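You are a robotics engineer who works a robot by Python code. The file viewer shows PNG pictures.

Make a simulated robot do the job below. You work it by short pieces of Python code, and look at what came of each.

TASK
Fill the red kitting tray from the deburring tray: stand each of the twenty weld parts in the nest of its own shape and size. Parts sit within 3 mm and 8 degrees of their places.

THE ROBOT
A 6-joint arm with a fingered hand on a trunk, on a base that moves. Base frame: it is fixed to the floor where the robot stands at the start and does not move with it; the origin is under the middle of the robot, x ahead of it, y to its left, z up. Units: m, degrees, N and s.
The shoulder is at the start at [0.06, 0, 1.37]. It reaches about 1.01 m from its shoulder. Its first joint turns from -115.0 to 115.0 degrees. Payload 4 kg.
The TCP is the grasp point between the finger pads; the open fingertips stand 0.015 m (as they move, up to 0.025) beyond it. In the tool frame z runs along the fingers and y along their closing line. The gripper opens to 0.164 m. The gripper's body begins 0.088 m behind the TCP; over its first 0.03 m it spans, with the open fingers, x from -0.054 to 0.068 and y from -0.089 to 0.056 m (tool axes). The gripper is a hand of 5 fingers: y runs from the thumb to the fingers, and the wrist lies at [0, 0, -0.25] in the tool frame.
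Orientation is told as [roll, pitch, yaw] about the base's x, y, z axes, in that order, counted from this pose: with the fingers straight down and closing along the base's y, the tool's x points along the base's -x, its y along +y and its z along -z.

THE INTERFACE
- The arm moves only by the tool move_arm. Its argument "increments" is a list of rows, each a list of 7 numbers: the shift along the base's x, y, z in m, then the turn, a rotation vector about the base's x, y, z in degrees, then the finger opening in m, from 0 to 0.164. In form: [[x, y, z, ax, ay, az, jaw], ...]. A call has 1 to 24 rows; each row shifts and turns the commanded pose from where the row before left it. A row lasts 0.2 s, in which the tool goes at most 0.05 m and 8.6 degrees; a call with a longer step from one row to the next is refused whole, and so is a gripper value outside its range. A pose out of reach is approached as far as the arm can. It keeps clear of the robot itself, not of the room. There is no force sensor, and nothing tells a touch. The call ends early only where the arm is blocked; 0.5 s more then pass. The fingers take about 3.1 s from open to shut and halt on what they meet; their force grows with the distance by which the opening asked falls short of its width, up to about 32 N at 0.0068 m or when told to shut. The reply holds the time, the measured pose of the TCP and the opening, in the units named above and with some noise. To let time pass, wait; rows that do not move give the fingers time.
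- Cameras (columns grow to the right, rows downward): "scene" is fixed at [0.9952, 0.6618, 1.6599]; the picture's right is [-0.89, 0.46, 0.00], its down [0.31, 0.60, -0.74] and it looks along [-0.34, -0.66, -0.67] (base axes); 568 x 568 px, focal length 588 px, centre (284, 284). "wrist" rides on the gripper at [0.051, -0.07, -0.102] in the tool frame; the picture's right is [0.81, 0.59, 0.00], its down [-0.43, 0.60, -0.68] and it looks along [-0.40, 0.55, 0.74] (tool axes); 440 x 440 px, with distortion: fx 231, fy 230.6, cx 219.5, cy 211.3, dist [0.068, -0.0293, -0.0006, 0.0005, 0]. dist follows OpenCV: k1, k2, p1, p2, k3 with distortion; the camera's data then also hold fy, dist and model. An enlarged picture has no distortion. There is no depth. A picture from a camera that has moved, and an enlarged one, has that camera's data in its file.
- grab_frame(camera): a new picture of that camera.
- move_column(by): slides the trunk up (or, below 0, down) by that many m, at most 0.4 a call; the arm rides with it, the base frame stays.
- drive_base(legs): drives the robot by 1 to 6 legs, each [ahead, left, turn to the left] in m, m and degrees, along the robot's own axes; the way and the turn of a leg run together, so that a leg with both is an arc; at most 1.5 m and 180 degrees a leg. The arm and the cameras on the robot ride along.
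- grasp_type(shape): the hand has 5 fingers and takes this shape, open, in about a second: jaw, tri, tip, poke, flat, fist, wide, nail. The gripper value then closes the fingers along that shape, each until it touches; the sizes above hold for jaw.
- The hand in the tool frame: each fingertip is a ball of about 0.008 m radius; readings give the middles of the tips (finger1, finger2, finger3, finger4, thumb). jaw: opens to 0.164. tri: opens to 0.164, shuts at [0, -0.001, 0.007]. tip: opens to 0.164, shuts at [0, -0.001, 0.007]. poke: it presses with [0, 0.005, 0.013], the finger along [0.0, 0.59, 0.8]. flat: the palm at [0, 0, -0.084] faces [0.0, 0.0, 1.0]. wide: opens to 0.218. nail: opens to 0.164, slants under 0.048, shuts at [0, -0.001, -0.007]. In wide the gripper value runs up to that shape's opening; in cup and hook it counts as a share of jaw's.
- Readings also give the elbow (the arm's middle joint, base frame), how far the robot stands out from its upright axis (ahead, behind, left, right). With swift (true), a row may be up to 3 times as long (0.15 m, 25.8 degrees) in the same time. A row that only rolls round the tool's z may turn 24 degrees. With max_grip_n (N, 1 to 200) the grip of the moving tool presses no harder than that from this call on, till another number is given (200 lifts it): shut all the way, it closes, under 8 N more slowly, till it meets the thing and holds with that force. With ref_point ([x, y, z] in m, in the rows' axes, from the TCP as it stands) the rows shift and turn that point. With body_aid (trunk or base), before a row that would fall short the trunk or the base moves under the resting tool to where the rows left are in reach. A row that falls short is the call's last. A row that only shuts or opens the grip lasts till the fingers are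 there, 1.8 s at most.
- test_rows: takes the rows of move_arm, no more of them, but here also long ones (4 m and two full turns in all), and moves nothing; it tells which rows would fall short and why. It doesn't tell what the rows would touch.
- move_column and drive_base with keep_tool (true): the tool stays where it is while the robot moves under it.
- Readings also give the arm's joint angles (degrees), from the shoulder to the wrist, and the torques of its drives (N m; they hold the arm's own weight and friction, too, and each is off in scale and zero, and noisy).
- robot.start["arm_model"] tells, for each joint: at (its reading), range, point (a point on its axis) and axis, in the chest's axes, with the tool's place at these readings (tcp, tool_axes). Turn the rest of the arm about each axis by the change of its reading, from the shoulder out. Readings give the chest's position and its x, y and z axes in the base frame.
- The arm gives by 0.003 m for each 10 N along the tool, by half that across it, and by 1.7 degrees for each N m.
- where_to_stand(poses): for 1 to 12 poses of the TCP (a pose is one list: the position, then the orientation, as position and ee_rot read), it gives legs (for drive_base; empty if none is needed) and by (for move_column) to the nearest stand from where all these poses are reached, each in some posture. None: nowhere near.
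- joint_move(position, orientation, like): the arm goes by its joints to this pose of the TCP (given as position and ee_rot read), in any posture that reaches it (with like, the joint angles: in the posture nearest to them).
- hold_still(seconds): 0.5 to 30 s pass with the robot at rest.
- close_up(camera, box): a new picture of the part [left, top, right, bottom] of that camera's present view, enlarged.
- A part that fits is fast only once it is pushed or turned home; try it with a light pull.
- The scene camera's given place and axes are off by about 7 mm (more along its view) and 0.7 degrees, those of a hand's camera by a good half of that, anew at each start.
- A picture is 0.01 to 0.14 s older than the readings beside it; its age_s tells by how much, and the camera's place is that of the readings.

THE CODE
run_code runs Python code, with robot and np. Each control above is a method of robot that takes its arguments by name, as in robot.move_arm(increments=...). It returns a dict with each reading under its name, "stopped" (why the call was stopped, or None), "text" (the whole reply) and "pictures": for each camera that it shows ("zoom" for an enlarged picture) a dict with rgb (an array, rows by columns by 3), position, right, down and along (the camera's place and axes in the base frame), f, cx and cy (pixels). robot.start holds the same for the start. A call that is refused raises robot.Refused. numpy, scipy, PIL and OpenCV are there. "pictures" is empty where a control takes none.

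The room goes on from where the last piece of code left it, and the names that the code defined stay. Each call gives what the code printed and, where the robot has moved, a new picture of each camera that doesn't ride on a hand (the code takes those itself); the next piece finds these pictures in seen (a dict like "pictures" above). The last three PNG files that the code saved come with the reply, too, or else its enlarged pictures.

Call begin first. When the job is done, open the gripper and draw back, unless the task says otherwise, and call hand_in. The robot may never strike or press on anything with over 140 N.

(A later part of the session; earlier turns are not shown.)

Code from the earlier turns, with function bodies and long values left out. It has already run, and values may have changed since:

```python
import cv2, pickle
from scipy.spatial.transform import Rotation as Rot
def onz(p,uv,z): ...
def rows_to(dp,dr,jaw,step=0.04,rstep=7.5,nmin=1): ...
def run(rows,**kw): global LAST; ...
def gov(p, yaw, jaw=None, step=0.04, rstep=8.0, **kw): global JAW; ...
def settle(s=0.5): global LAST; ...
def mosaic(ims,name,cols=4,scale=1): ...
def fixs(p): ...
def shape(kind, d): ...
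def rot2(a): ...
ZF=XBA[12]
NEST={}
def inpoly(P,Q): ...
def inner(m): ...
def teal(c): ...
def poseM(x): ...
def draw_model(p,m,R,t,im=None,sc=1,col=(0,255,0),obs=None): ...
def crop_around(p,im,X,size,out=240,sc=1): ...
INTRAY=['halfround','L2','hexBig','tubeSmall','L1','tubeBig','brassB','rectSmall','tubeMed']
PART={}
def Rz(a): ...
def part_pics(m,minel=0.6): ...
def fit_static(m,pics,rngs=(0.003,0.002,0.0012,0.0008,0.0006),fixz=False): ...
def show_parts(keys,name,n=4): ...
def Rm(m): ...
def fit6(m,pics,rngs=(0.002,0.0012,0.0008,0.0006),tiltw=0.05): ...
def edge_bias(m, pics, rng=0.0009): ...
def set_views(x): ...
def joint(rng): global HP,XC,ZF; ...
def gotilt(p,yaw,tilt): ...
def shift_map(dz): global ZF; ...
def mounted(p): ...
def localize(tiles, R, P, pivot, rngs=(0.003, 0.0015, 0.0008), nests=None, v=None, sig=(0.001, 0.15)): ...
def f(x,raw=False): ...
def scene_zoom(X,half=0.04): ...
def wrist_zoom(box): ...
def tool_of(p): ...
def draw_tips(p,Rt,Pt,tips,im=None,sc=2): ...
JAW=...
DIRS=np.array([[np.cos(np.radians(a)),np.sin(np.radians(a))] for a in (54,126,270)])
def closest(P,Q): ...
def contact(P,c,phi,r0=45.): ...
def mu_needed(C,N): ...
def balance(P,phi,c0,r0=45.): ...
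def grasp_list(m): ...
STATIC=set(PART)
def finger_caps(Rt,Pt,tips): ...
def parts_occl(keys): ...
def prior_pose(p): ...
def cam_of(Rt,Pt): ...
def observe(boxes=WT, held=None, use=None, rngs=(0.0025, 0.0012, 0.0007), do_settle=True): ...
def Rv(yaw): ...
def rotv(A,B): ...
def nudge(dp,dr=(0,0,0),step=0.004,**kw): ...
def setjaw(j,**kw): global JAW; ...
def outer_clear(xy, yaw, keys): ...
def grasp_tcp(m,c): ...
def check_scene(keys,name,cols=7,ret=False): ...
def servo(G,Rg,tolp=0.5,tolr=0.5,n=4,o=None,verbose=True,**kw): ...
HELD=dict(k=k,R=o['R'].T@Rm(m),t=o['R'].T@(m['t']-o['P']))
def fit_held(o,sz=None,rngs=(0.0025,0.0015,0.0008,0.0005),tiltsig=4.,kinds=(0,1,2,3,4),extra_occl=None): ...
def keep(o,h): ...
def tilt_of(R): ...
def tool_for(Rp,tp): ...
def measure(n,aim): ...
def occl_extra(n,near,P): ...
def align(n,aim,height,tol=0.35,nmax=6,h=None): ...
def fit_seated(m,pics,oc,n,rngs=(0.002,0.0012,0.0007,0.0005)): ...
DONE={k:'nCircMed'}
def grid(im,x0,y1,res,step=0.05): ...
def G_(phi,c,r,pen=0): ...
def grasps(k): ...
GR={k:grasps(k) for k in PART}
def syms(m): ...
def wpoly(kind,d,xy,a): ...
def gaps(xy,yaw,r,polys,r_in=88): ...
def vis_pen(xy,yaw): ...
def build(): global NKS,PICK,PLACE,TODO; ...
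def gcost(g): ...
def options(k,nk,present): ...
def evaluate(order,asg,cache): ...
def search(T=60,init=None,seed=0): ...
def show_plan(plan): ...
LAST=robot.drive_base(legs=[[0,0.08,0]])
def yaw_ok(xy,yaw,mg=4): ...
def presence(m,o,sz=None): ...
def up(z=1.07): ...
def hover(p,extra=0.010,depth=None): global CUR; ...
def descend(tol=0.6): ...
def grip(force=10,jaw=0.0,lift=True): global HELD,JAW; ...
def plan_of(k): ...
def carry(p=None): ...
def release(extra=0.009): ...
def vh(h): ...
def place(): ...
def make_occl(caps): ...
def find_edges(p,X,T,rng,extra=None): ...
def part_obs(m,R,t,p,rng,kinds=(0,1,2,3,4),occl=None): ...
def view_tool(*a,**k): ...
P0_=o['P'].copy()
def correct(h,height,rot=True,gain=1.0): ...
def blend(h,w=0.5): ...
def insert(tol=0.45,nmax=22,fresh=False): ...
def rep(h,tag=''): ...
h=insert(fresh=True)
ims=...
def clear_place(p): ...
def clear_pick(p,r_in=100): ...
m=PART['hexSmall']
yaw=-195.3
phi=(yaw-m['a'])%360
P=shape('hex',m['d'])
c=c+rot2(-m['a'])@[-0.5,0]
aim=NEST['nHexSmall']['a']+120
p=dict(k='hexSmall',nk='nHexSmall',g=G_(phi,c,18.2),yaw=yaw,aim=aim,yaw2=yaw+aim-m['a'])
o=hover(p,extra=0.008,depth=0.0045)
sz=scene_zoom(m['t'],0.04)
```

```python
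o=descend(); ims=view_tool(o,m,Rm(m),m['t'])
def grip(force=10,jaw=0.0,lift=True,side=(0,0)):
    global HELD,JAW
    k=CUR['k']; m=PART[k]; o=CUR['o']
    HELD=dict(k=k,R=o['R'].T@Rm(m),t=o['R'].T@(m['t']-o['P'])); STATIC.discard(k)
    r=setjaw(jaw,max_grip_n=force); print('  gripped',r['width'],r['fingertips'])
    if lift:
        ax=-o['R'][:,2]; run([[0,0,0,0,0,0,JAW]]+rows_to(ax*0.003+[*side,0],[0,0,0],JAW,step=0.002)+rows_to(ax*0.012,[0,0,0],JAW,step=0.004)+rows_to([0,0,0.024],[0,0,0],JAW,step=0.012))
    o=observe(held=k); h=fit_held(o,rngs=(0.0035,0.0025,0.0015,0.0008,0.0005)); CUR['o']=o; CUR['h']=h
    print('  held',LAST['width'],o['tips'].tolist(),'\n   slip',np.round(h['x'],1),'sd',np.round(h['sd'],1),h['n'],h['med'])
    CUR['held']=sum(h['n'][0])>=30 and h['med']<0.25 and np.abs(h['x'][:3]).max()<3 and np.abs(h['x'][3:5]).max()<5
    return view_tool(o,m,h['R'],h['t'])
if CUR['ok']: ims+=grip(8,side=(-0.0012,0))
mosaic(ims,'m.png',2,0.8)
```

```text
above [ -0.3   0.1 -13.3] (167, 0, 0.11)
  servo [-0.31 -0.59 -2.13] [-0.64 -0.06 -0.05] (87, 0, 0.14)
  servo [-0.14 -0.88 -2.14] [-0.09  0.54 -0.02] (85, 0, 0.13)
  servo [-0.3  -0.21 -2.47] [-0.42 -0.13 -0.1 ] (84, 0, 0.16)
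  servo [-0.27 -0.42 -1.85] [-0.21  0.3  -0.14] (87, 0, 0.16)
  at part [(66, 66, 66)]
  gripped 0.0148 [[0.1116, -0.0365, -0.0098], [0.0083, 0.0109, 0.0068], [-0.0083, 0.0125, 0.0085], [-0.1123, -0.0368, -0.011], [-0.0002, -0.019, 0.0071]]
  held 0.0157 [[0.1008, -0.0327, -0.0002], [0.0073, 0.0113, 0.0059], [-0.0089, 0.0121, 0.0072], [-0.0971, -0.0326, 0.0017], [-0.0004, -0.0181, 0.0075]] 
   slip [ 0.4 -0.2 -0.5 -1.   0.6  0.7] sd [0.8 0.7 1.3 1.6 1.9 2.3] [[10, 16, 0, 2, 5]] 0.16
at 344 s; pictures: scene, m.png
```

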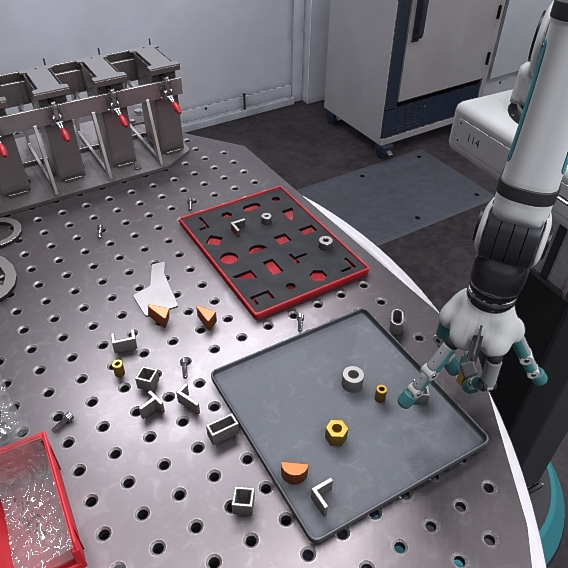

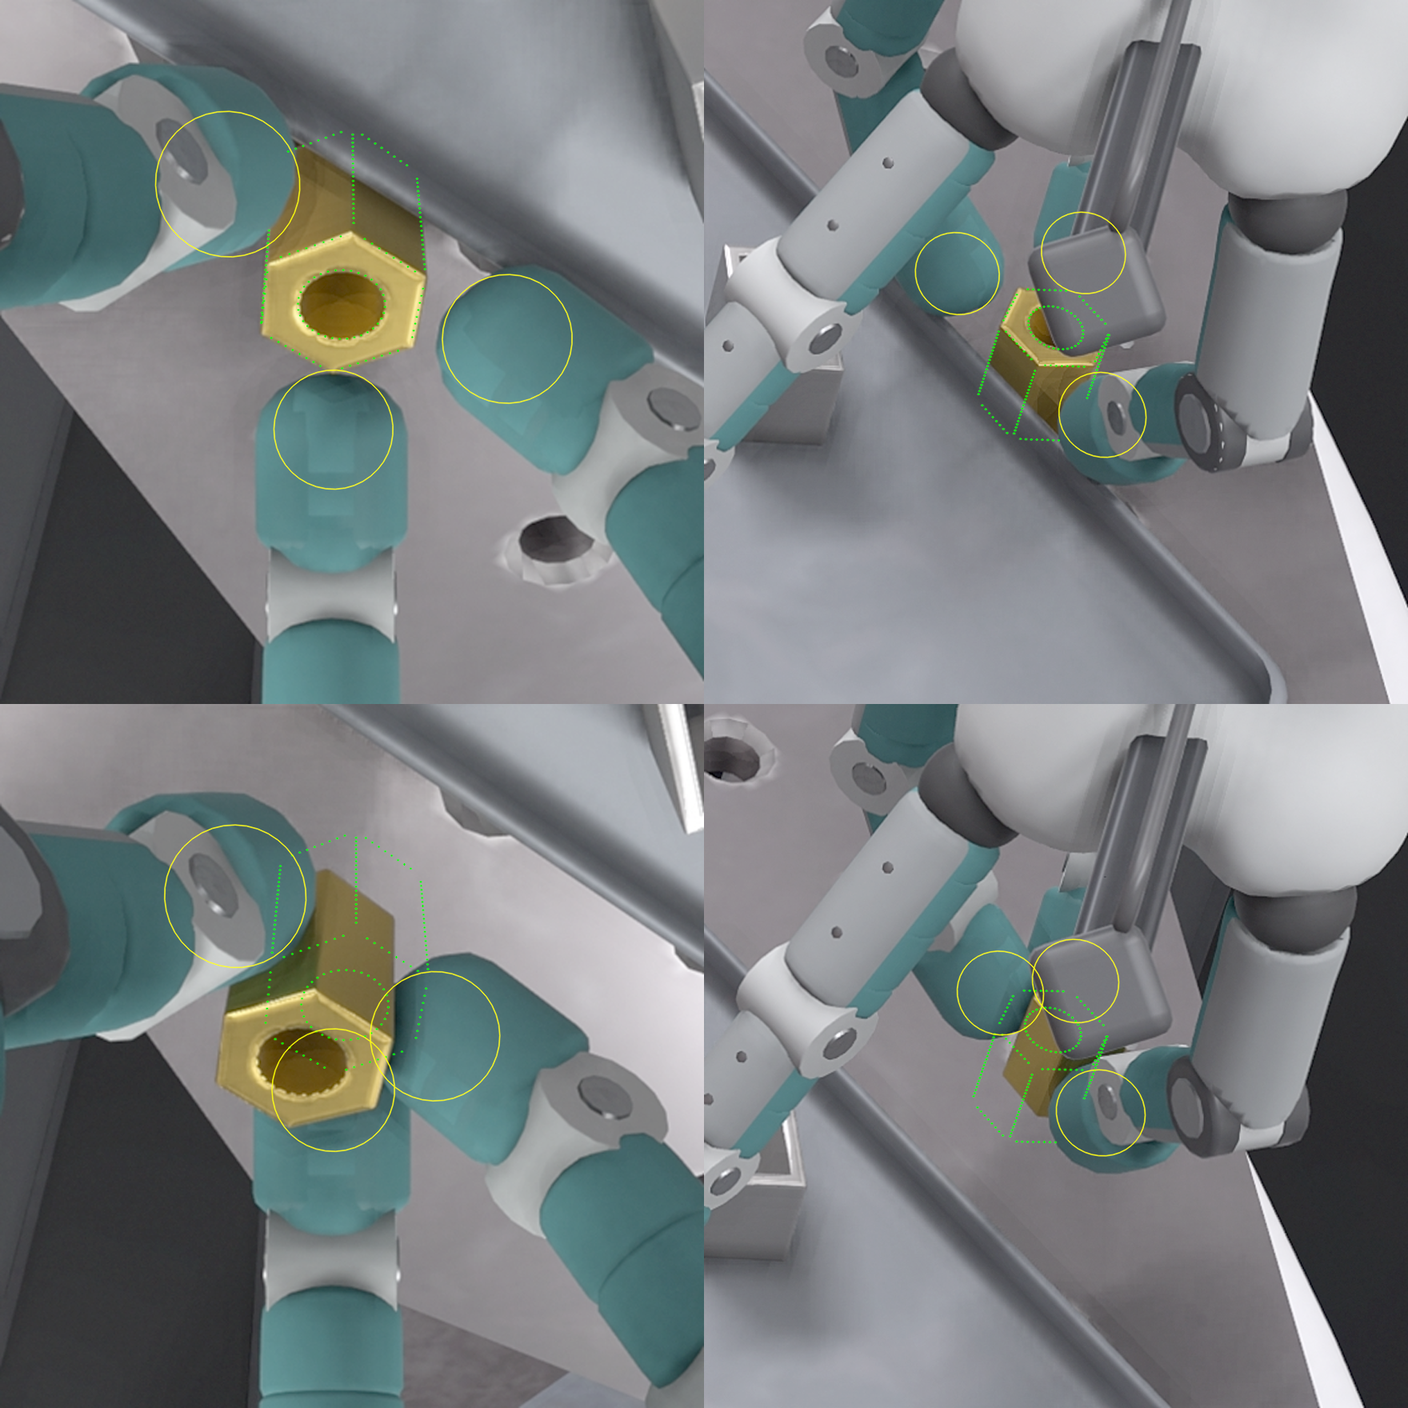

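```python
def score_held(o,R,t,sz=None):
    m=PART[HELD['k']]; s=0
    for p in [o['tiles'][0]]+([sz] if sz is not None else []):
        q=part_obs(m,R,t,p,0.0006,occl=o['occl']); s+=(np.minimum(q['g'],1.0)*np.exp(-(q['e']/0.0004)**2)).sum()
    return s
def refit_global(o,sz=None,n=60,st=0.003,sr=5,seed=0,center=None):
    rng=np.random.default_rng(seed); R0_,t0=HELD['R'].copy(),HELD['t'].copy() if center is None else center; best=None
    for i in range(n):
        if best is not None and i>n*0.6: Rb,tb,f=o['R'].T@best['R'],o['R'].T@(best['t']-o['P']),0.35
        else: Rb,tb,f=R0_,t0,(i>0)*1.0
        HELD['R']=Rot.from_rotvec(rng.normal(0,sr*f,3),degrees=True).as_matrix()@Rb; HELD['t']=tb+rng.normal(0,st*f,3)
        try: h=fit_held(o,sz,rngs=(0.003,0.002,0.0012,0.0007),tiltsig=8)
        except Exception as e: continue
        h['score']=score_held(o,h['R'],h['t'],sz)
        if best is None or h['score']>best['score']: best=h
    keep(o,best); return best
o=observe(held='hexSmall'); p0=o['tiles'][0]
X=onz(p0,[(188.5,223.5)],o['P'][2]+0.001)[0]
h=refit_global(o,center=o['R'].T@(X-o['P']),st=0.0015); print(h['score'],HELD['t']*1000,tilt_of(h['R']),h['sd'],h['n'],LAST['width'],o['tips'])
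mosaic(view_tool(o,m,h['R'],h['t']),'m.png',2)
```

```text
81.4448097674619 [-2.218  -2.6408 -5.8275] [-2.3481 -1.7184] [0.4147 0.3177 0.5788 0.6884 0.5162 0.7997] [[30, 36, 5, 14, 14]] 0.0157 [[ 0.1008 -0.0327 -0.0002]
 [ 0.0073  0.0113  0.0059]
 [-0.0089  0.0121  0.0072]
 [-0.0971 -0.0326  0.0017]
 [-0.0004 -0.0181  0.0075]]
at 345 s; pictures: scene, m.png
```

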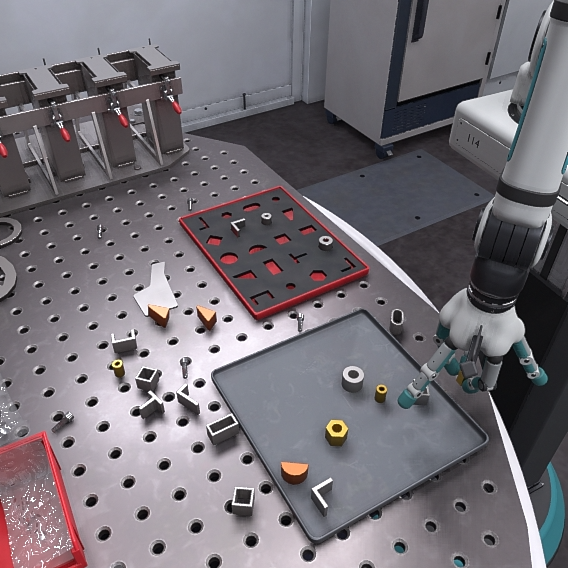

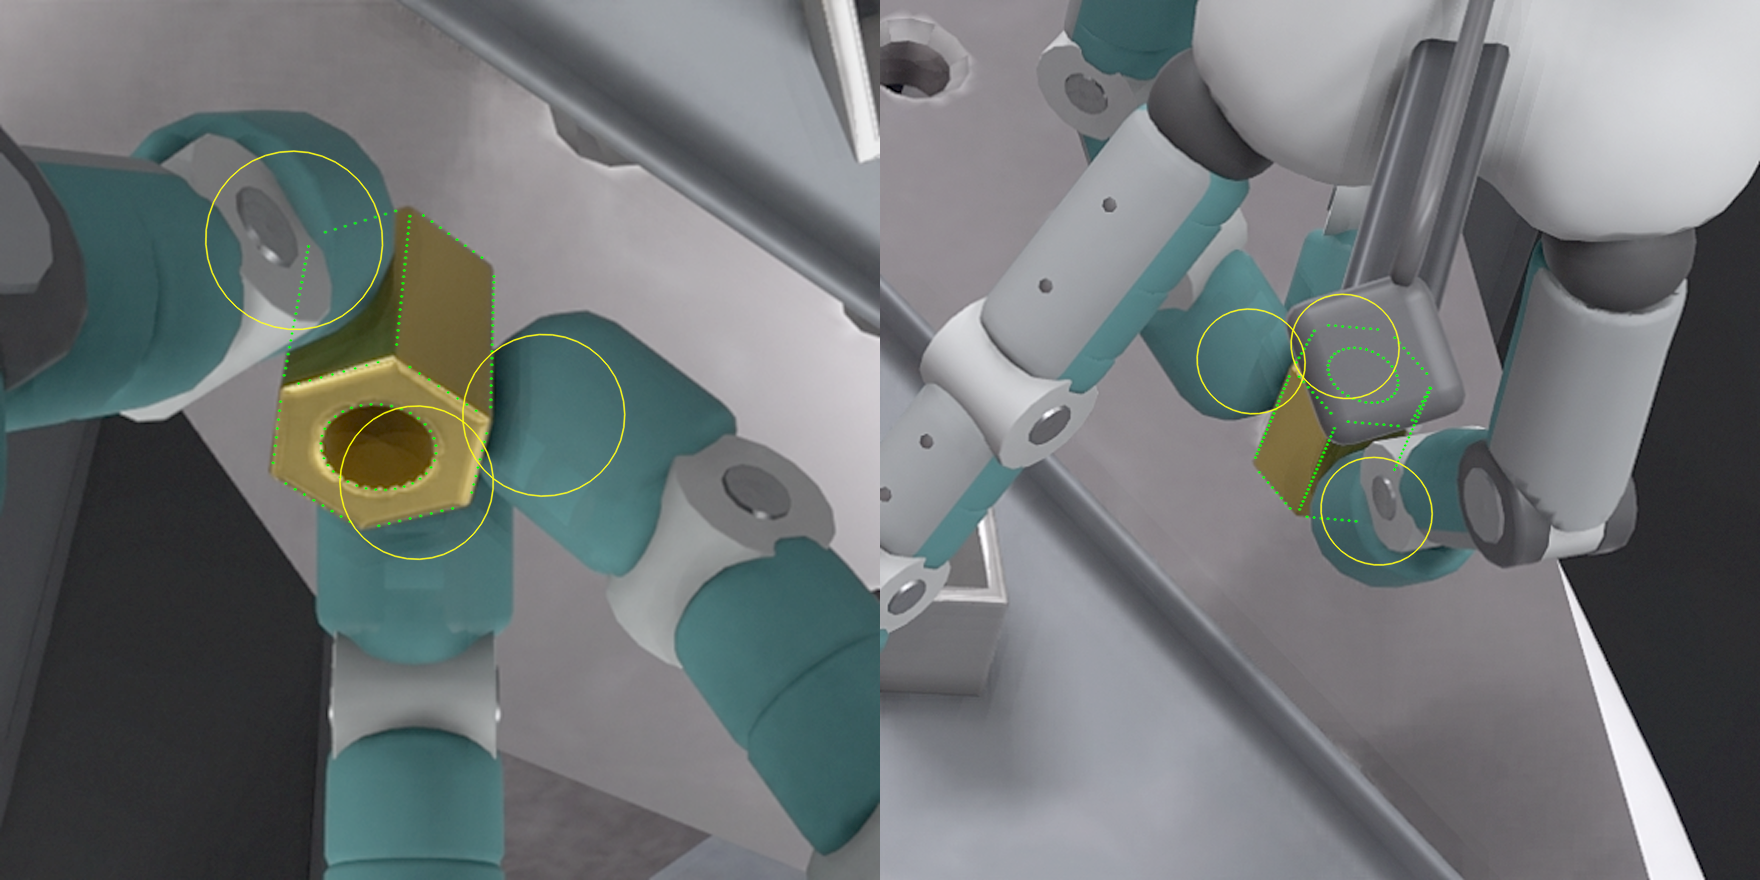

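```python
def servo(G,Rg,tolp=0.5,tolr=0.5,n=4,o=None,verbose=True,**kw):
    prev=None; servo.blocked=False
    for i in range(n+1):
        if o is None: o=observe(**kw)
        dp=G-o['P']; dr=rotv(Rg,o['R'])
        if verbose: print('  servo',np.round(dp*1000,2),np.round(dr,2),o['info'])
        if prev is not None and prev<-0.0013 and dp[2]<min(-0.0013,0.7*prev):
            print('  BLOCKED'); servo.blocked=True; nudge([0,0,-prev-dp[2]]); return observe(**kw)
        if (np.abs(dp).max()*1000<tolp and np.abs(dr).max()<tolr) or i==n: return o
        nudge(dp,dr*(np.abs(dr)>0.45),step=0.006); o=None; prev=dp[2]
_descend=descend
def descend(tol=0.7):
    o=_descend(tol); CUR['ok']=CUR['ok'] and not servo.blocked; return o
GREY=np.array([(538,90),(831,102),(818,401),(525,388)],float)
def rim_gap(xy,yaw,r,r_in=88):
    Qo=np.array([[s*q*0.951,-q*0.309] for s in(-1,1) for q in np.linspace(r_in,120,5)]); Qi=np.concatenate([DIRS*(r+3),DIRS*(r+9)])
    Q=np.r_[Qo,Qi]@rot2(yaw).T+np.array(xy)*1000; return closest(GREY,Q)[0].min()-16
polys=[wpoly(PART[q]['kind'],PART[q]['d'],PART[q]['t'],PART[q]['a']) for q in STATIC]
cand=[]
for x in np.arange(0.58,0.79,0.01):
    for y in np.arange(0.13,0.37,0.01):
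        for yw in range(-200,-60,10):
            g=min(gaps((x,y),yw,22,polys).min(),rim_gap((x,y),yw,22)); cand.append((round(g,1),round(x,2),round(y,2),yw))
print(sorted(cand,reverse=True)[:12])
```

```text
[(np.float64(21.1), np.float64(0.76), np.float64(0.15), -70), (np.float64(19.7), np.float64(0.7), np.float64(0.17), -150), (np.float64(18.8), np.float64(0.71), np.float64(0.18), -140), (np.float64(18.7), np.float64(0.75), np.float64(0.15), -70), (np.float64(18.5), np.float64(0.73), np.float64(0.15), -80), (np.float64(18.3), np.float64(0.69), np.float64(0.16), -160), (np.float64(18.1), np.float64(0.65), np.float64(0.14), -70), (np.float64(17.8), np.float64(0.71), np.float64(0.17), -150), (np.float64(17.4), np.float64(0.71), np.float64(0.18), -150), (np.float64(17.3), np.float64(0.71), np.float64(0.24), -110), (np.float64(16.9), np.float64(0.7), np.float64(0.17), -140), (np.float64(16.8), np.float64(0.72), np.float64(0.24), -100)]
at 345 s; pictures: none, as the robot has not moved
```

```python
ZTRAY=np.mean([PART[q]['t'][2] for q in ['hexBig','tubeBig','L2']])-0.024; print(ZTRAY)
def meas_free():
    o=observe(held=HELD['k']); sz=scene_zoom(o['P']-[0,0,0.012],0.04); h=fit_held(o,sz); h.update(o=o,sz=sz,b=h['t']-h['R'][:,2]*0.024); keep(o,h)
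    print('  free',np.round(h['b'],4),np.round(tilt_of(h['R']),1),np.round(h['x'],1),h['n'],h['med'],o['info']); return h
def level_to(h,b):
    o=h['o']; dr=np.r_[-tilt_of(h['R']),0]; dr*=np.abs(dr)>0.7; dR=Rot.from_rotvec(dr,degrees=True).as_matrix(); nudge(np.array(b)+dR@(o['P']-h['b'])-o['P'],dr,step=0.004)
up(); gov([0.71,0.24,1.07],-110,step=0.03); gov([0.71,0.24,1.005],-110,step=0.012)
h=meas_free(); level_to(h,[0.71,0.24,ZTRAY+0.008]); h=meas_free()
print((h['o']['tips']@h['o']['R'].T+h['o']['P'])[:,2]-h['b'][2])
mosaic(view_tool(h['o'],m,h['R'],h['t'],sz=h['sz']),'m.png',2)
```

```text
0.9537029323628019
  free [0.7092 0.2385 0.9841] [2.4 1. ] [ 1.4 -0.8 -1.  -0.   2.6 -0.4] [[30, 36, 5, 22, 9], [30, 36, 5, 5, 14]] 0.1 (181, 0, 0.11)
  free [0.7115 0.2403 0.9632] [0.6 0.1] [-0.   0.  -0.   0.4  0.1 -0.4] [[30, 36, 5, 22, 8], [30, 36, 5, 5, 13]] 0.1 (112, 0, 0.08)
[0.0149 0.0123 0.0127 0.0213 0.0112]
at 354 s; pictures: scene, m.png
```

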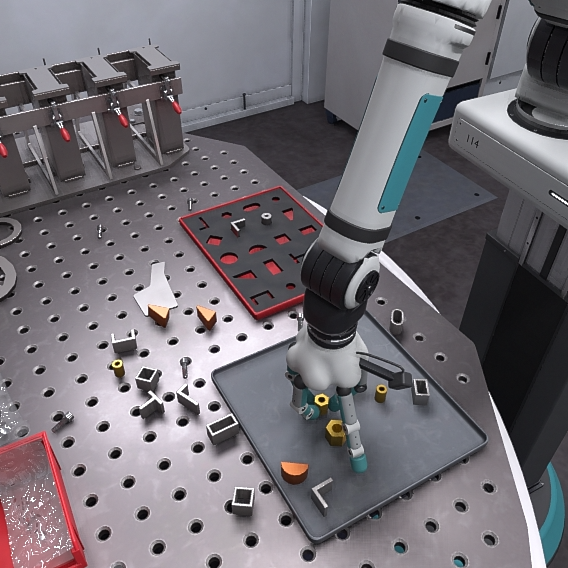

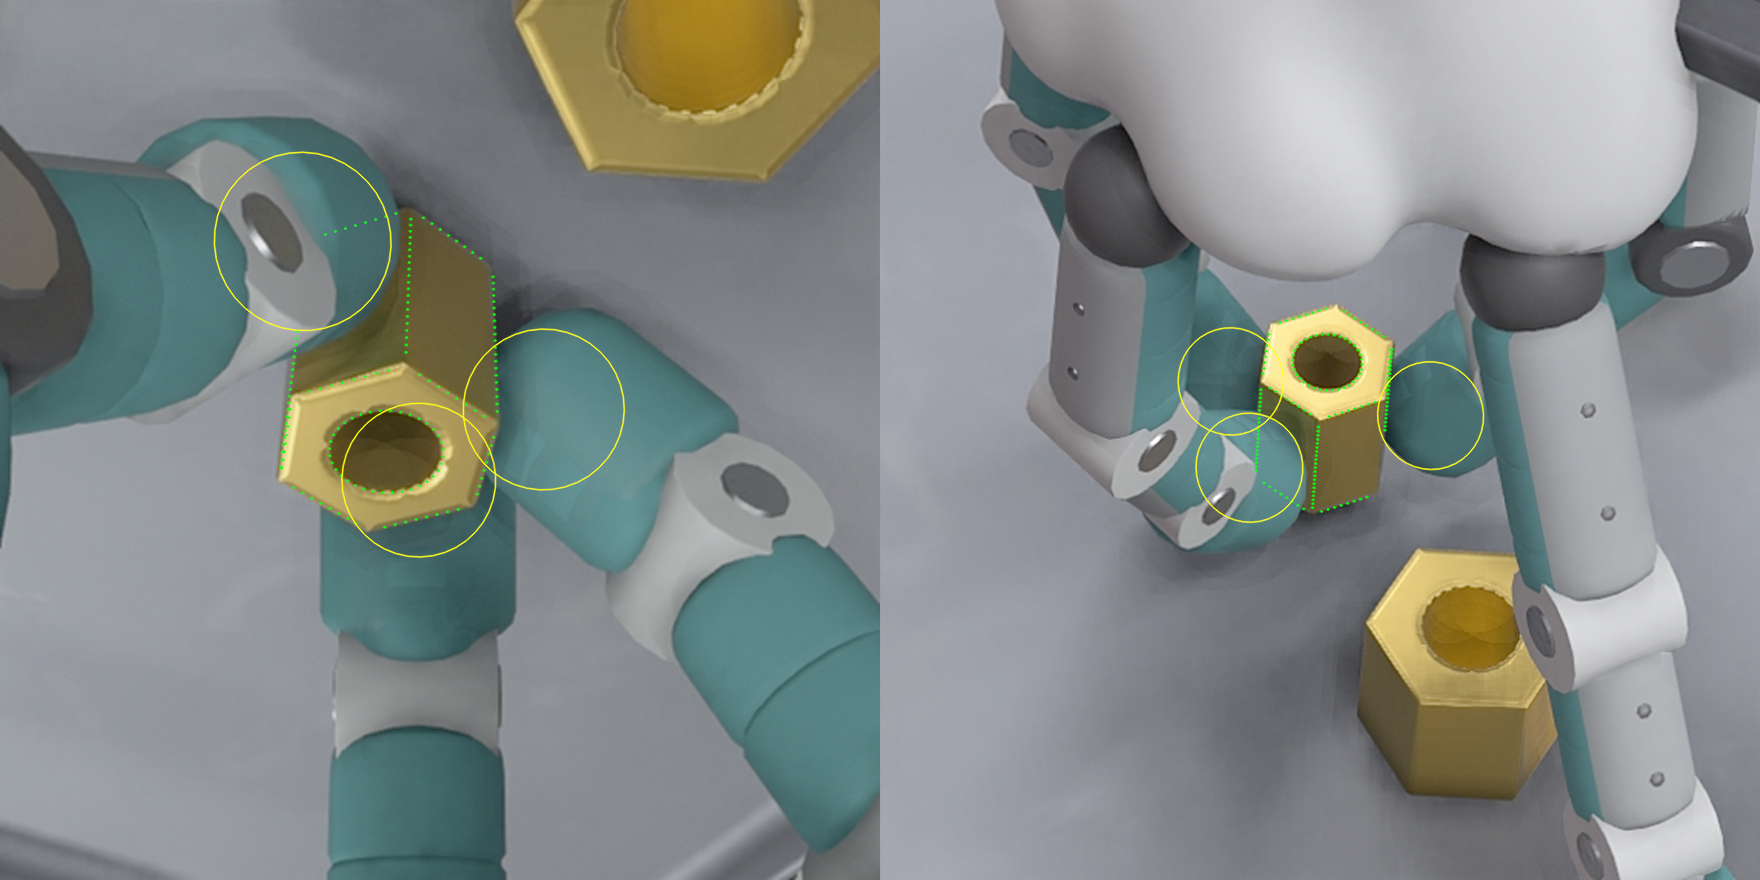

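```python
level_to(h,[0.711,0.24,ZTRAY+0.003]); h=meas_free(); level_to(h,[0.711,0.24,ZTRAY+0.0005]); h=meas_free()
setjaw(0.034); settle(); nudge([0,0,0.026],step=0.005); nudge([0,0,0.02],step=0.01)
m.update(t=np.r_[h['b'][:2],ZTRAY+0.024],a=np.degrees(np.arctan2(h['R'][1,0],h['R'][0,0])),tilt=np.zeros(2))
o=observe(); sz=scene_zoom(m['t'],0.04); print(fit_seated(m,[o['tiles'][0],sz],o['occl'],None,(0.003,0.002,0.0012,0.0007)),m)
mosaic(view_tool(o,m,Rm(m),m['t'],sz=sz),'m.png',2)
```

```text
free [0.7098 0.2394 0.9566] [ 1.5 -1.4] [-0.2 -0.5 -0.1  1.  -1.5 -0.5] [[30, 36, 5, 14, 11], [30, 36, 5, 5, 10]] 0.13 (103, 0, 0.09)
  free [0.7114 0.2401 0.9545] [ 0.  -0.1] [-0.1  0.1  0.2  0.1 -0.1  0. ] [[30, 36, 5, 14, 13], [30, 36, 5, 5, 13]] 0.11 (101, 0, 0.06)
([83, 87], 0.15) {'kind': 'hex', 'd': array([19.]), 'hole': 10, 'H': 24.0, 't': array([0.7108, 0.2395, 0.9773]), 'a': np.float64(112.70734226009236), 'tilt': array([ 0.8364, -0.4461])}
at 362 s; pictures: scene, m.png
```

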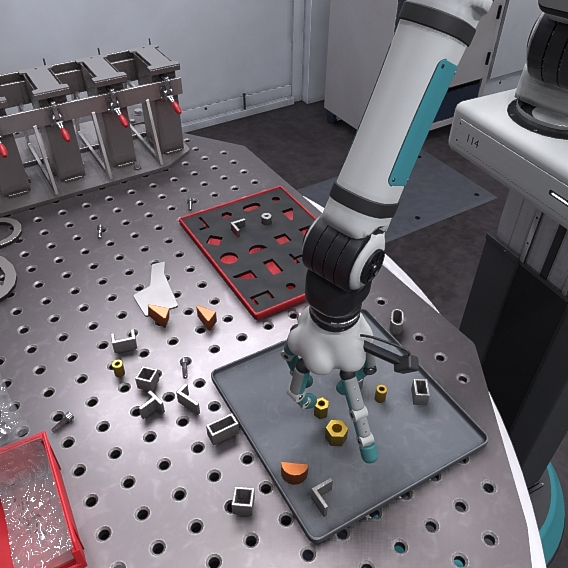

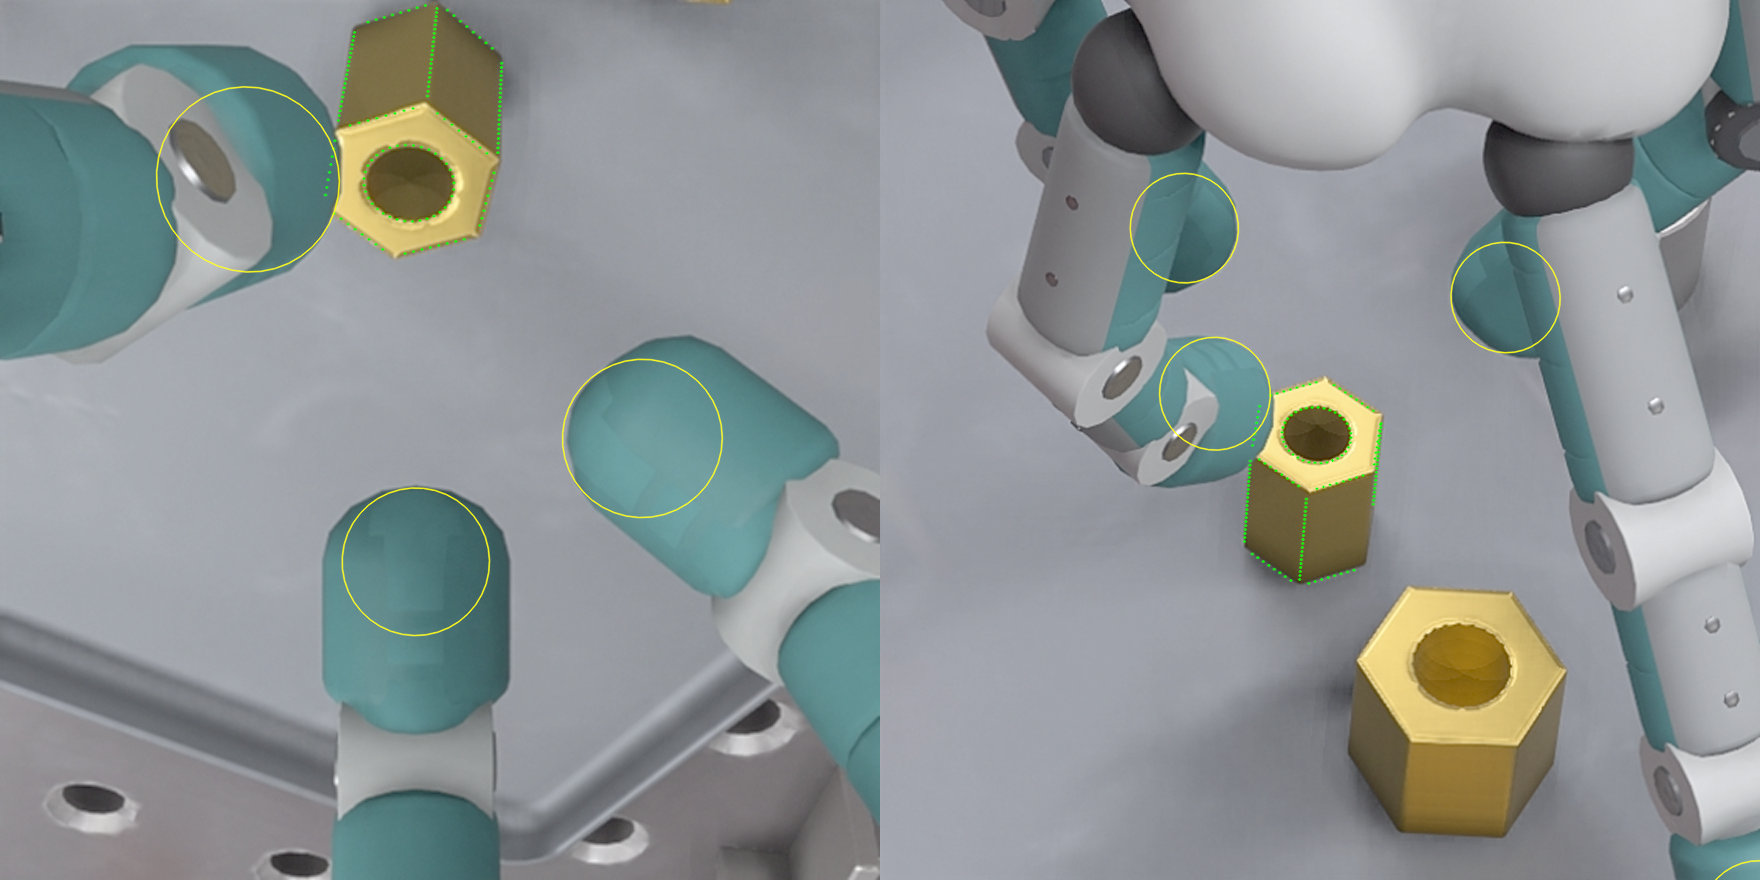

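```python
m['tilt']=np.zeros(2); m['t'][2]=ZTRAY+0.024; STATIC.add('hexSmall'); INTRAY.append('hexSmall')
def do(p,force=10,extra=0.010,depth=None,side=(0,0),name='m.png',place_it=True):
    k=p['k']; m=PART[k]; print('==',k,p['nk'],'gaps',clear_pick(p),clear_place(p))
    o=hover(p,extra,depth)
    if CUR['ok']: o=descend()
    if not CUR['ok']: mosaic(view_tool(o,m,Rm(m),m['t']),name,2,0.8); print('  stopped before the grip'); return False
    ims=grip(force,side=side)
    if not CUR['held'] or CUR['h']['med']>0.14 or sum(CUR['h']['n'][0])<45:
        s0=score_held(CUR['o'],CUR['h']['R'],CUR['h']['t']); t0=HELD['t'].copy(); h=refit_global(CUR['o'],n=25,st=0.002,sr=3); print('  global',round(s0),round(h['score']),np.round((HELD['t']-t0)*1000,1))
        if h['score']>1.2*s0 or not CUR['held']: CUR['h']=h; mosaic(view_tool(CUR['o'],m,h['R'],h['t']),name,2,0.8); print('  doubtful grip'); return False
    if not place_it: mosaic(ims,name,2,0.8); return True
    mosaic(place(),name,2,0.65); return k in DONE
g=[q for q in GR['hexSmall'] if q['phi']==150][0]; aim=NEST['nHexSmall']['a']+120
p=dict(k='hexSmall',nk='nHexSmall',g=g,yaw=m['a']+150-360,aim=aim,yaw2=aim+150-360); print(clear_pick(p),clear_place(p))
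if clear_pick(p)[0]>3 and clear_place(p)[0]>3: do(p)
```

```text
(np.float64(15.3), 'hexBig') (np.float64(16.6), 'tubeSmall')
== hexSmall nHexSmall gaps (np.float64(15.3), 'hexBig') (np.float64(16.6), 'tubeSmall')
hover hexSmall [ 0.04  1.33 -0.34  0.02  0.01 -0.  ] (308, 0, 0.16) [(59, 60, 66)] [-14.2, 41.4, 0.0, 114.0, 0.6, 24.5, 20.9]
  above [ -0.2   0.3 -13.1] (250, 0, 0.13)
  servo [ 0.27 -0.39 -0.78] [0.13 0.23 0.21] (191, 0, 0.12)
  servo [ 0.27 -0.4  -0.81] [0.12 0.23 0.21] (191, 0, 0.12)
  servo [0.19 0.85 0.75] [0.15 0.22 0.15] (192, 0, 0.11)
  servo [ 0.07 -0.64 -0.32] [0.2  0.21 0.22] (191, 0, 0.11)
  at part [(65, 66, 66)]
  gripped 0.0146 [[0.108, -0.0351, -0.0067], [0.0084, 0.0133, 0.007], [-0.0095, 0.013, 0.007], [-0.1101, -0.0366, -0.0086], [-0.0002, -0.0164, 0.0076]]
  held 0.0143 [[0.0895, -0.0287, 0.005], [0.0084, 0.0133, 0.007], [-0.0095, 0.013, 0.007], [-0.0897, -0.03, 0.0047], [0.0, -0.0153, 0.007]] 
   slip [ 0.4 -0.3  1.1  0.9  0.6  0.7] sd [0.4 0.4 0.6 0.5 0.6 0.7] [[26, 36, 7, 14, 14]] 0.1
  over off [-0.06 -0.07 15.64] rot [0.  0.1 1.6] err 0.40 slip [-0.1 -0.1 -0.1 -0.7 -0.9  0.8] n [97, 57] med 0.1 loc (74, 69, 0.08)
  align off [-0.62 -0.47  3.2 ] rot [0.9 0.4 0.4] err 0.85 slip [0.  0.  0.1 0.7 0.1 0.2] n [95, 59] med 0.11 loc (68, 62, 0.07)
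  align off [-0.24  0.66  1.4 ] rot [0.9 0.5 0.7] err 0.83 slip [ 0.1 -0.  -0.1  0.3  0.2  0.4] n [90, 59] med 0.14 loc (57, 55, 0.05)
  align off [-0.19 -0.65  0.96] rot [ 1.   0.6 -0.4] err 0.74 slip [ 0.  -0.  -0.   0.2  0.  -0.3] n [94, 61] med 0.11 loc (68, 60, 0.06)
  align off [ 0.43 -0.01  1.76] rot [ 1.1  0.5 -0.3] err 0.48 slip [ 0.  -0.  -0.   0.2 -0.1 -0.1] n [94, 61] med 0.1 loc (57, 63, 0.05)
  enter off [ 0.39 -0.41 -1.33] rot [ 1.2  1.1 -0.6] err 0.67 slip [ 0.1  0.1 -0.   0.2  0.5 -0.3] n [95, 53] med 0.1 loc (67, 59, 0.09)
  deep off [ 0.49  0.07 -3.71] rot [ 0.5  0.6 -0.9] err 0.65 slip [ 0.   0.1  0.1 -0.5 -0.  -0.6] n [88, 52] med 0.15 loc (53, 53, 0.04)
  deep off [ 0.21 -0.22 -6.62] rot [ 0.5  0.5 -0.9] err 0.48 slip [ 0.   0.1  0.1 -0.4 -0.  -0.7] n [86, 51] med 0.15 loc (49, 53, 0.05)
  SEATED? hexSmall ([70, 88], 0.15) [ 0.3  -0.61 16.06] tilt [0.5 0.3] turn -2.7 t 398.1
at 398 s; pictures: scene, m.png
```

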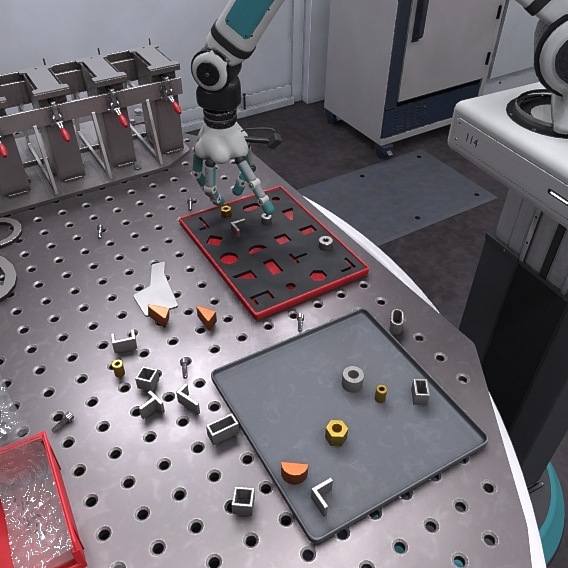

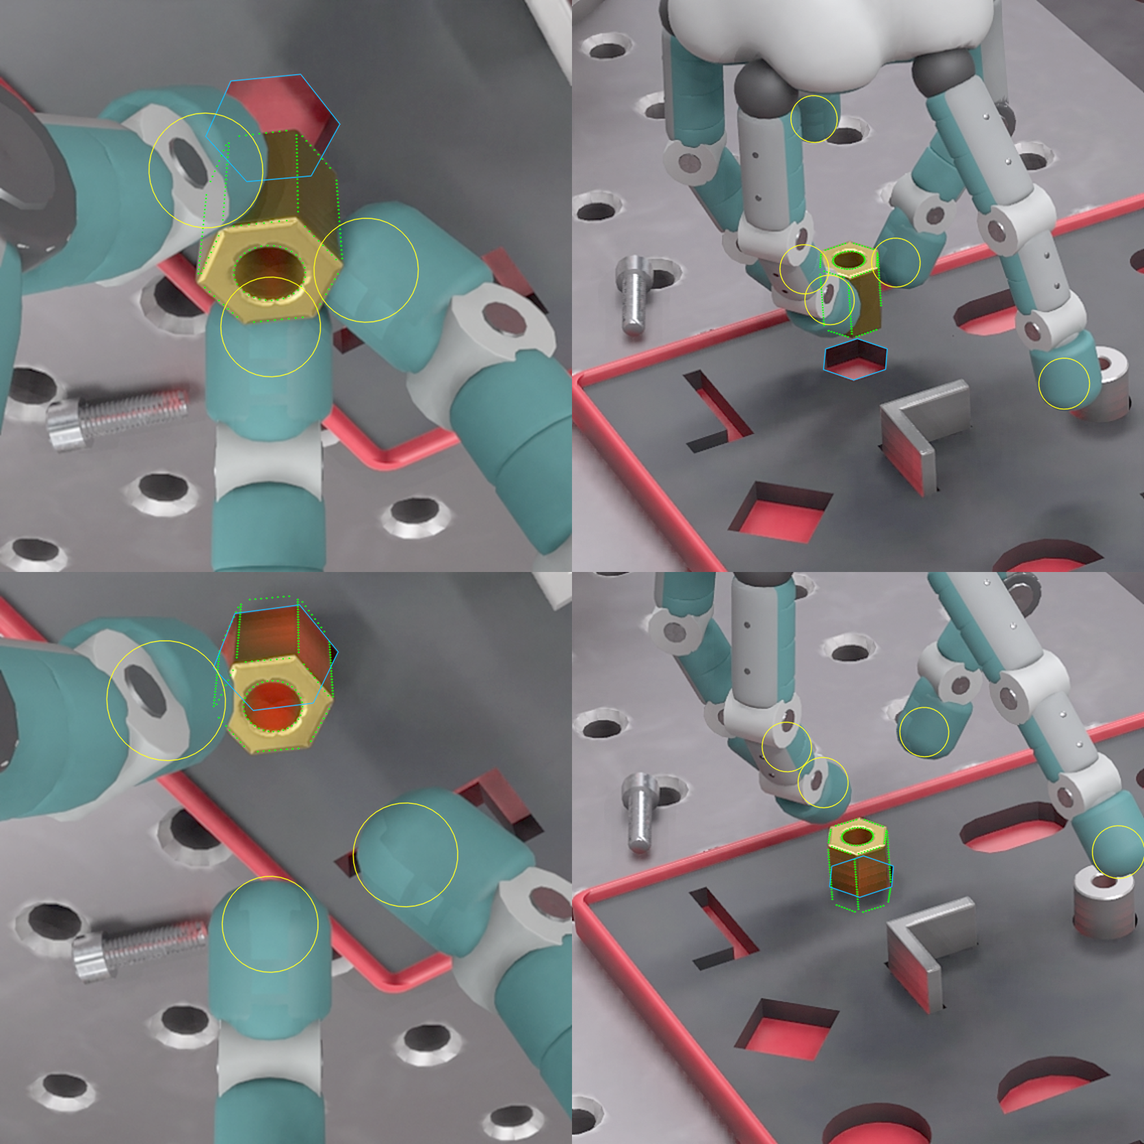

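```python
def tip_rim_gap(xy,yaw,r,zc,poly=GREY,ztop=0.9637):
    # fingertip as three balls; rim as a 2.2 mm round bar just inside the outline
    best=99
    for u in DIRS@rot2(yaw).T:
        for dr,dz,R in[(0,0,8.),(3,-1.2,8.5),(7,4,10.)]:
            q=(np.array(xy)*1000+u*(r+dr))[None]; d=closest(poly,q)[0][0]*(-1 if inpoly(poly,q)[0] else 1)+2.2
            best=min(best,np.hypot(d,(zc-ztop)*1000+dz+2.2)-R-2.2)
    return best
m=PART['oval']; P=shape('oval',m['d']); out=[]
for phi in range(0,360,6):
    for c0 in [(0,0),(-4,0),(-8,0),(4,0)]:
        c=balance(P,phi,c0)
        if c is None: continue
        r,C,N,D=contact(P,c,phi); xy=m['t'][:2]+rot2(m['a'])@c/1000; g=tip_rim_gap(xy,m['a']+phi,r.mean()+3.5,m['t'][2]-0.005)
        if g>-0.5:
            mu=mu_needed(C,N)
            if mu<22: out.append((round(g,1),phi,np.round(c,1).tolist(),round(r.mean(),1),round(mu,1),np.round(C,1).tolist()))
for q in sorted(out,reverse=True)[:25]: print(q)
m=PART['rectBig']
for phi in(0,180):
    for cx in (0,2,4,6):
        c=rot2(phi)@[0,1.7]+[cx,0]; xy=m['t'][:2]+rot2(m['a'])@c/1000; print('rectBig',phi,cx,round(tip_rim_gap(xy,m['a']+phi,19.8+4,m['t'][2]-0.005),1))
for k in ['halfround','L2','sqB','Luneq','rectSmall']:
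    p=plan_of(k); m=PART[k]; print(k,round(tip_rim_gap(m['t'][:2]+rot2(m['a'])@p['g']['c']/1000,p['yaw'],p['g']['r']+5,m['t'][2]-0.0055),1))
```

```text
(np.float64(9.7), 114, [-1.3, 3.6], np.float64(23.9), np.float64(17.4), [[-17.7, 5.0], [-11.2, -9.4], [14.9, 7.8]])
(np.float64(9.7), 114, [-1.4, 3.7], np.float64(23.9), np.float64(17.4), [[-17.7, 5.0], [-11.3, -9.4], [14.9, 7.8]])
(np.float64(9.6), 114, [-1.3, 3.6], np.float64(23.9), np.float64(17.8), [[-17.7, 5.0], [-11.2, -9.4], [15.0, 7.7]])
(np.float64(9.6), 114, [-1.4, 3.6], np.float64(23.9), np.float64(18.1), [[-17.7, 5.0], [-11.2, -9.4], [14.9, 7.7]])
(np.float64(7.7), 108, [-0.0, 3.0], np.float64(24.5), np.float64(21.4), [[-17.7, 5.0], [-12.4, -9.1], [17.7, 5.0]])
(np.float64(7.7), 108, [0.0, 3.0], np.float64(24.5), np.float64(21.3), [[-17.7, 5.0], [-12.3, -9.1], [17.7, 5.0]])
(np.float64(7.7), 108, [0.0, 3.0], np.float64(24.5), np.float64(21.2), [[-17.7, 5.0], [-12.3, -9.1], [17.7, 5.0]])
(np.float64(7.7), 108, [0.0, 3.0], np.float64(24.5), np.float64(21.2), [[-17.7, 5.0], [-12.3, -9.1], [17.7, 5.0]])
(np.float64(3.9), 102, [0.9, 2.0], np.float64(24.9), np.float64(5.8), [[-16.2, 6.5], [-13.7, -8.7], [17.7, 5.0]])
(np.float64(3.9), 102, [0.8, 2.1], np.float64(24.9), np.float64(6.4), [[-16.2, 6.5], [-13.8, -8.7], [17.7, 5.0]])
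(np.float64(3.8), 102, [1.1, 2.0], np.float64(24.9), np.float64(5.2), [[-16.1, 6.5], [-13.4, -8.8], [17.7, 5.0]])
(np.float64(3.8), 102, [0.9, 1.9], np.float64(24.8), np.float64(5.1), [[-16.2, 6.4], [-13.5, -8.8], [17.7, 5.0]])
(np.float64(1.1), 336, [8.1, -0.6], np.float64(19.0), np.float64(16.8), [[17.7, 5.0], [4.2, 10.0], [0.4, -10.0]])
(np.float64(1.1), 336, [8.0, -0.6], np.float64(19.0), np.float64(17.0), [[17.7, 5.0], [4.0, 10.0], [0.3, -10.0]])
(np.float64(1.0), 336, [8.2, -0.6], np.float64(19.0), np.float64(16.6), [[17.7, 5.0], [4.3, 10.0], [0.5, -10.0]])
(np.float64(1.0), 336, [8.2, -0.6], np.float64(19.0), np.float64(16.6), [[17.7, 5.0], [4.3, 10.0], [0.5, -10.0]])
(np.float64(0.8), 156, [-8.2, 0.6], np.float64(19.0), np.float64(16.5), [[-17.7, -5.0], [-4.3, -10.0], [-0.5, 10.0]])
(np.float64(0.8), 6, [-5.3, 1.2], np.float64(19.3), np.float64(9.6), [[4.4, 10.0], [-14.0, 8.7], [-3.3, -10.0]])
(np.float64(0.7), 156, [-8.0, 0.6], np.float64(19.0), np.float64(16.9), [[-17.7, -5.0], [-4.0, -10.0], [-0.3, 10.0]])
(np.float64(0.7), 156, [-8.1, 0.6], np.float64(19.0), np.float64(16.7), [[-17.7, -5.0], [-4.2, -10.0], [-0.4, 10.0]])
(np.float64(0.7), 156, [-8.1, 0.6], np.float64(19.0), np.float64(16.7), [[-17.7, -5.0], [-4.2, -10.0], [-0.4, 10.0]])
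(np.float64(0.7), 6, [-5.0, 1.2], np.float64(19.3), np.float64(8.4), [[4.6, 10.0], [-14.0, 8.7], [-3.0, -10.0]])
(np.float64(0.7), 6, [-5.1, 1.2], np.float64(19.3), np.float64(8.8), [[4.6, 10.0], [-14.0, 8.7], [-3.0, -10.0]])
(np.float64(0.6), 6, [-4.9, 1.2], np.float64(19.3), np.float64(8.3), [[4.7, 10.0], [-14.0, 8.7], [-2.9, -10.0]])
(np.float64(0.5), 96, [1.2, 0.9], np.float64(25.1), np.float64(10.2), [[-14.9, 7.8], [-14.0, -8.7], [18.6, 1.5]])
rectBig 0 0 0.0
rectBig 0 2 1.8
rectBig 0 4 3.1
rectBig 0 6 4.6
rectBig 180 0 0.8
rectBig 180 2 2.5
rectBig 180 4 3.9
rectBig 180 6 5.4
halfround 4.4
L2 17.1
sqB 5.1
Luneq 19.6
rectSmall -0.0
at 398 s; pictures: none, as the robot has not moved
```

```python
GR['oval']=[G_(102,(0.9,2.0),24.9)]
GR['rectBig']=[G_(p,rot2(p)@[0,1.7]+[5,0],19.8) for p in(0,180)]
m=PART['rectSmall']
for phi in(0,180):
    for cx in (0,1.5):
        c=rot2(phi)@[0,1.7]+[cx,0]; print(phi,cx,round(tip_rim_gap(m['t'][:2]+rot2(m['a'])@c/1000,m['a']+phi,19.8+4,m['t'][2]-0.005),1))
GR['rectSmall']=[G_(p,rot2(p)@[0,1.7]+[1.0,0],19.8) for p in(0,180)]
build(); res_=[search(30,seed=s) for s in range(3)]; print([round(r[0],1) for r in res_]); tot,PLAN=min(res_,key=lambda r:r[0]); show_plan(PLAN)
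```

```text
0 0 0.9
0 1.5 1.3
180 0 5.6
180 1.5 6.1
[49.2, 49.2, 49.2]
14.5 ('Luneq', 'nLuneq', 180, -62, -266, (1.9, 13.5))
2.9 ('sqB', 'nSqB', 90, -212, -41, (12.3, 12.0))
0.1 ('tubeBig', 'nCircBig', 270, -90, -27, (23.7, 12.8))
0.2 ('sqA', 'nSqA', 180, -133, -86, (8.4, 12.2))
2.0 ('oval', 'nOval', 102, -205, -74, (87.8, 11.8))
3.3 ('halfround', 'nHalf', 180, -212, 4, (13.5, 7.4))
1.8 ('triA', 'nTriA', 129, -265, -227, (21.0, 10.2))
3.2 ('L2', 'nL1', 90, -175, 4, (39.4, 31.6))
0.0 ('brassB', 'nCircA', 270, -90, -111, (16.5, 15.5))
10.3 ('T', 'nT', 180, -250, -86, (22.5, 2.3))
0.0 ('brassA', 'nCircB', 270, -90, -92, (25.0, 9.2))
1.8 ('triB', 'nTriB', 147, -264, -119, (71.5, 7.8))
0.2 ('rectSmall', 'nRectSmall', 180, -120, -176, (92.3, 8.0))
4.1 ('rectBig', 'nRectBig', 180, -176, -86, (32.7, 4.3))
2.9 ('chan', 'nChan', 180, -10, -176, (99.0, 12.4))
1.7 ('hexBig', 'nHexBig', 30, 61, -176, (99.0, 5.7))
at 398 s; pictures: none, as the robot has not moved
```

```python
def draw_plan(items,name):
    ims=[]
    for xy,yaw,r,keys,nests in items:
        im=np.full((700,700,3),255,np.uint8); T_=lambda Q:np.round(np.c_[350+2.4*(Q[:,0]-xy[0]*1000),350-2.4*(Q[:,1]-xy[1]*1000)]).astype(np.int32)
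        for q in keys:
            P=wpoly(PART[q]['kind'],PART[q]['d'],PART[q]['t'],PART[q]['a']); cv2.fillPoly(im,[T_(P)],(150,150,150)); cv2.putText(im,q,tuple(int(a) for a in T_(P)[0]),0,0.4,(0,0,0))
        for q in nests: n=NEST[q]; cv2.polylines(im,[T_(wpoly(n['kind'],n['d'],n['xy'],n['a']))],True,(200,0,0))
        cv2.polylines(im,[T_(GREY)],True,(0,120,0))
        Q=np.r_[np.array([[s*q*0.951,-q*0.309] for s in(-1,1) for q in (93,105,119)]),DIRS*(r+3),DIRS*(r+9)]@rot2(yaw).T+np.array(xy)*1000
        for q in T_(Q): cv2.circle(im,(int(q[0]),int(q[1])),24,(0,0,255),1)
        ims.append(im)
    mosaic(ims,name,len(ims))
def it_pick(p): m=PART[p['k']]; return (m['t'][:2]+rot2(m['a'])@p['g']['c']/1000,p['yaw'],p['g']['r'],list(PART),[])
def it_place(p): n=NEST[p['nk']]; return (n['xy']+rot2(p['aim'])@p['g']['c']/1000,p['yaw2'],p['g']['r'],list(PART),list(NEST))
draw_plan([it_pick(plan_of('Luneq')),it_place(plan_of('T'))],'m.png')
```

```text
at 398 s; pictures: m.png
```

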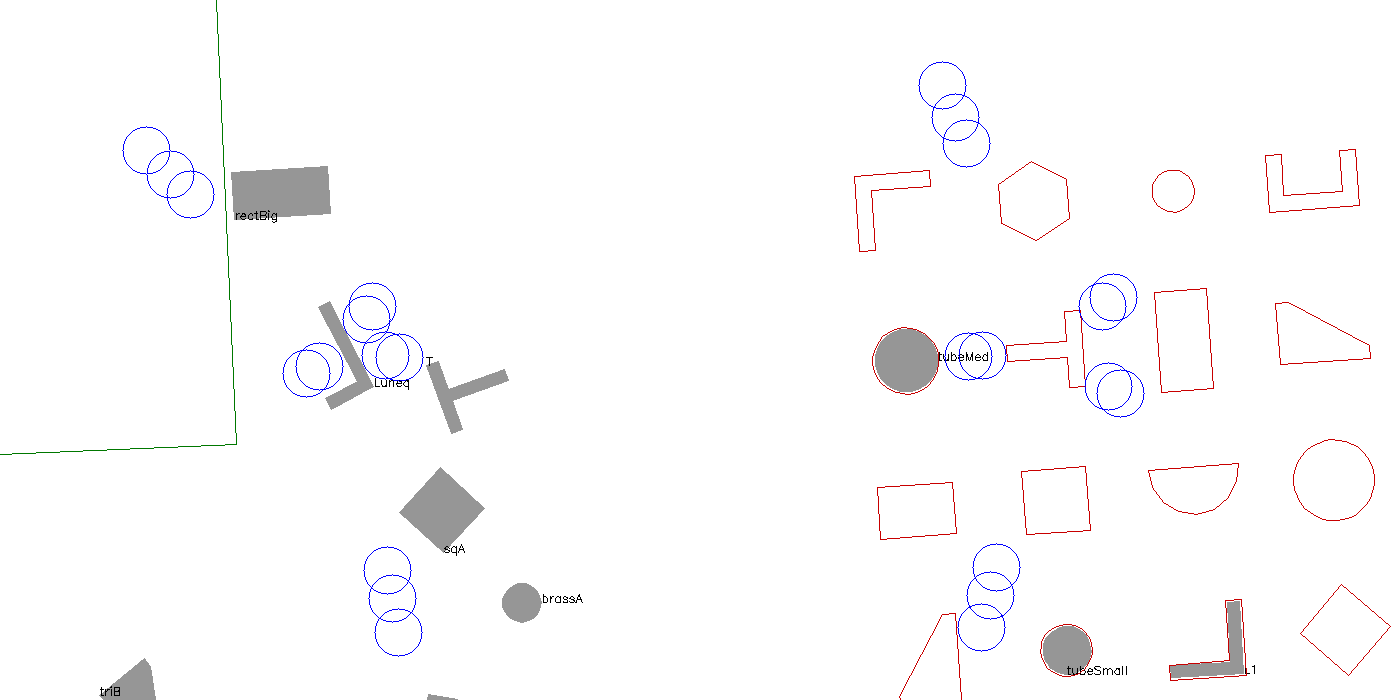

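```python
p=plan_of('Luneq'); p['g']=G_(180,(3,-8.4),11.6)
print(do(p,force=6,extra=0.008,place_it=False))
```

```text
== Luneq nLuneq gaps (np.float64(5.8), 'T') (np.float64(14.1), 'hexSmall')
hover Luneq [ 0.18 -0.21 -0.58 -0.01 -0.    0.03] (234, 0, 0.15) [(17, 19, 67)] [-2.1, 57.0, 0.0, 80.6, 0.2, 42.4, -25.5]
  above [  2.1   0.6 -12.6] (246, 0, 0.17)
  servo [ 0.1   0.28 -1.05] [ 0.05 -0.27  0.34] (230, 0, 0.15)
  servo [ 0.28 -0.29  0.2 ] [ 0.   -0.22  0.31] (227, 0, 0.15)
  at part [(52, 52, 67)]
  gripped 0.0 [[0.1096, -0.036, -0.0073], [0.0066, 0.0076, 0.0068], [-0.0068, 0.0079, 0.0079], [-0.1074, -0.0347, -0.0058], [0.0008, -0.0096, 0.0069]]
  held 0.0012 [[0.0975, -0.0322, 0.0021], [0.0065, 0.0084, 0.0067], [-0.0057, 0.0086, 0.0071], [-0.0911, -0.0288, 0.0044], [0.0008, -0.0096, 0.0069]] 
   slip [-0.5  0.2  1.4  1.6  1.1 -0.2] sd [1.2 0.1 1.5 0.6 0.9 0.6] [[33, 0, 7, 14, 14]] 0.06
True
at 415 s; pictures: scene, m.png
```

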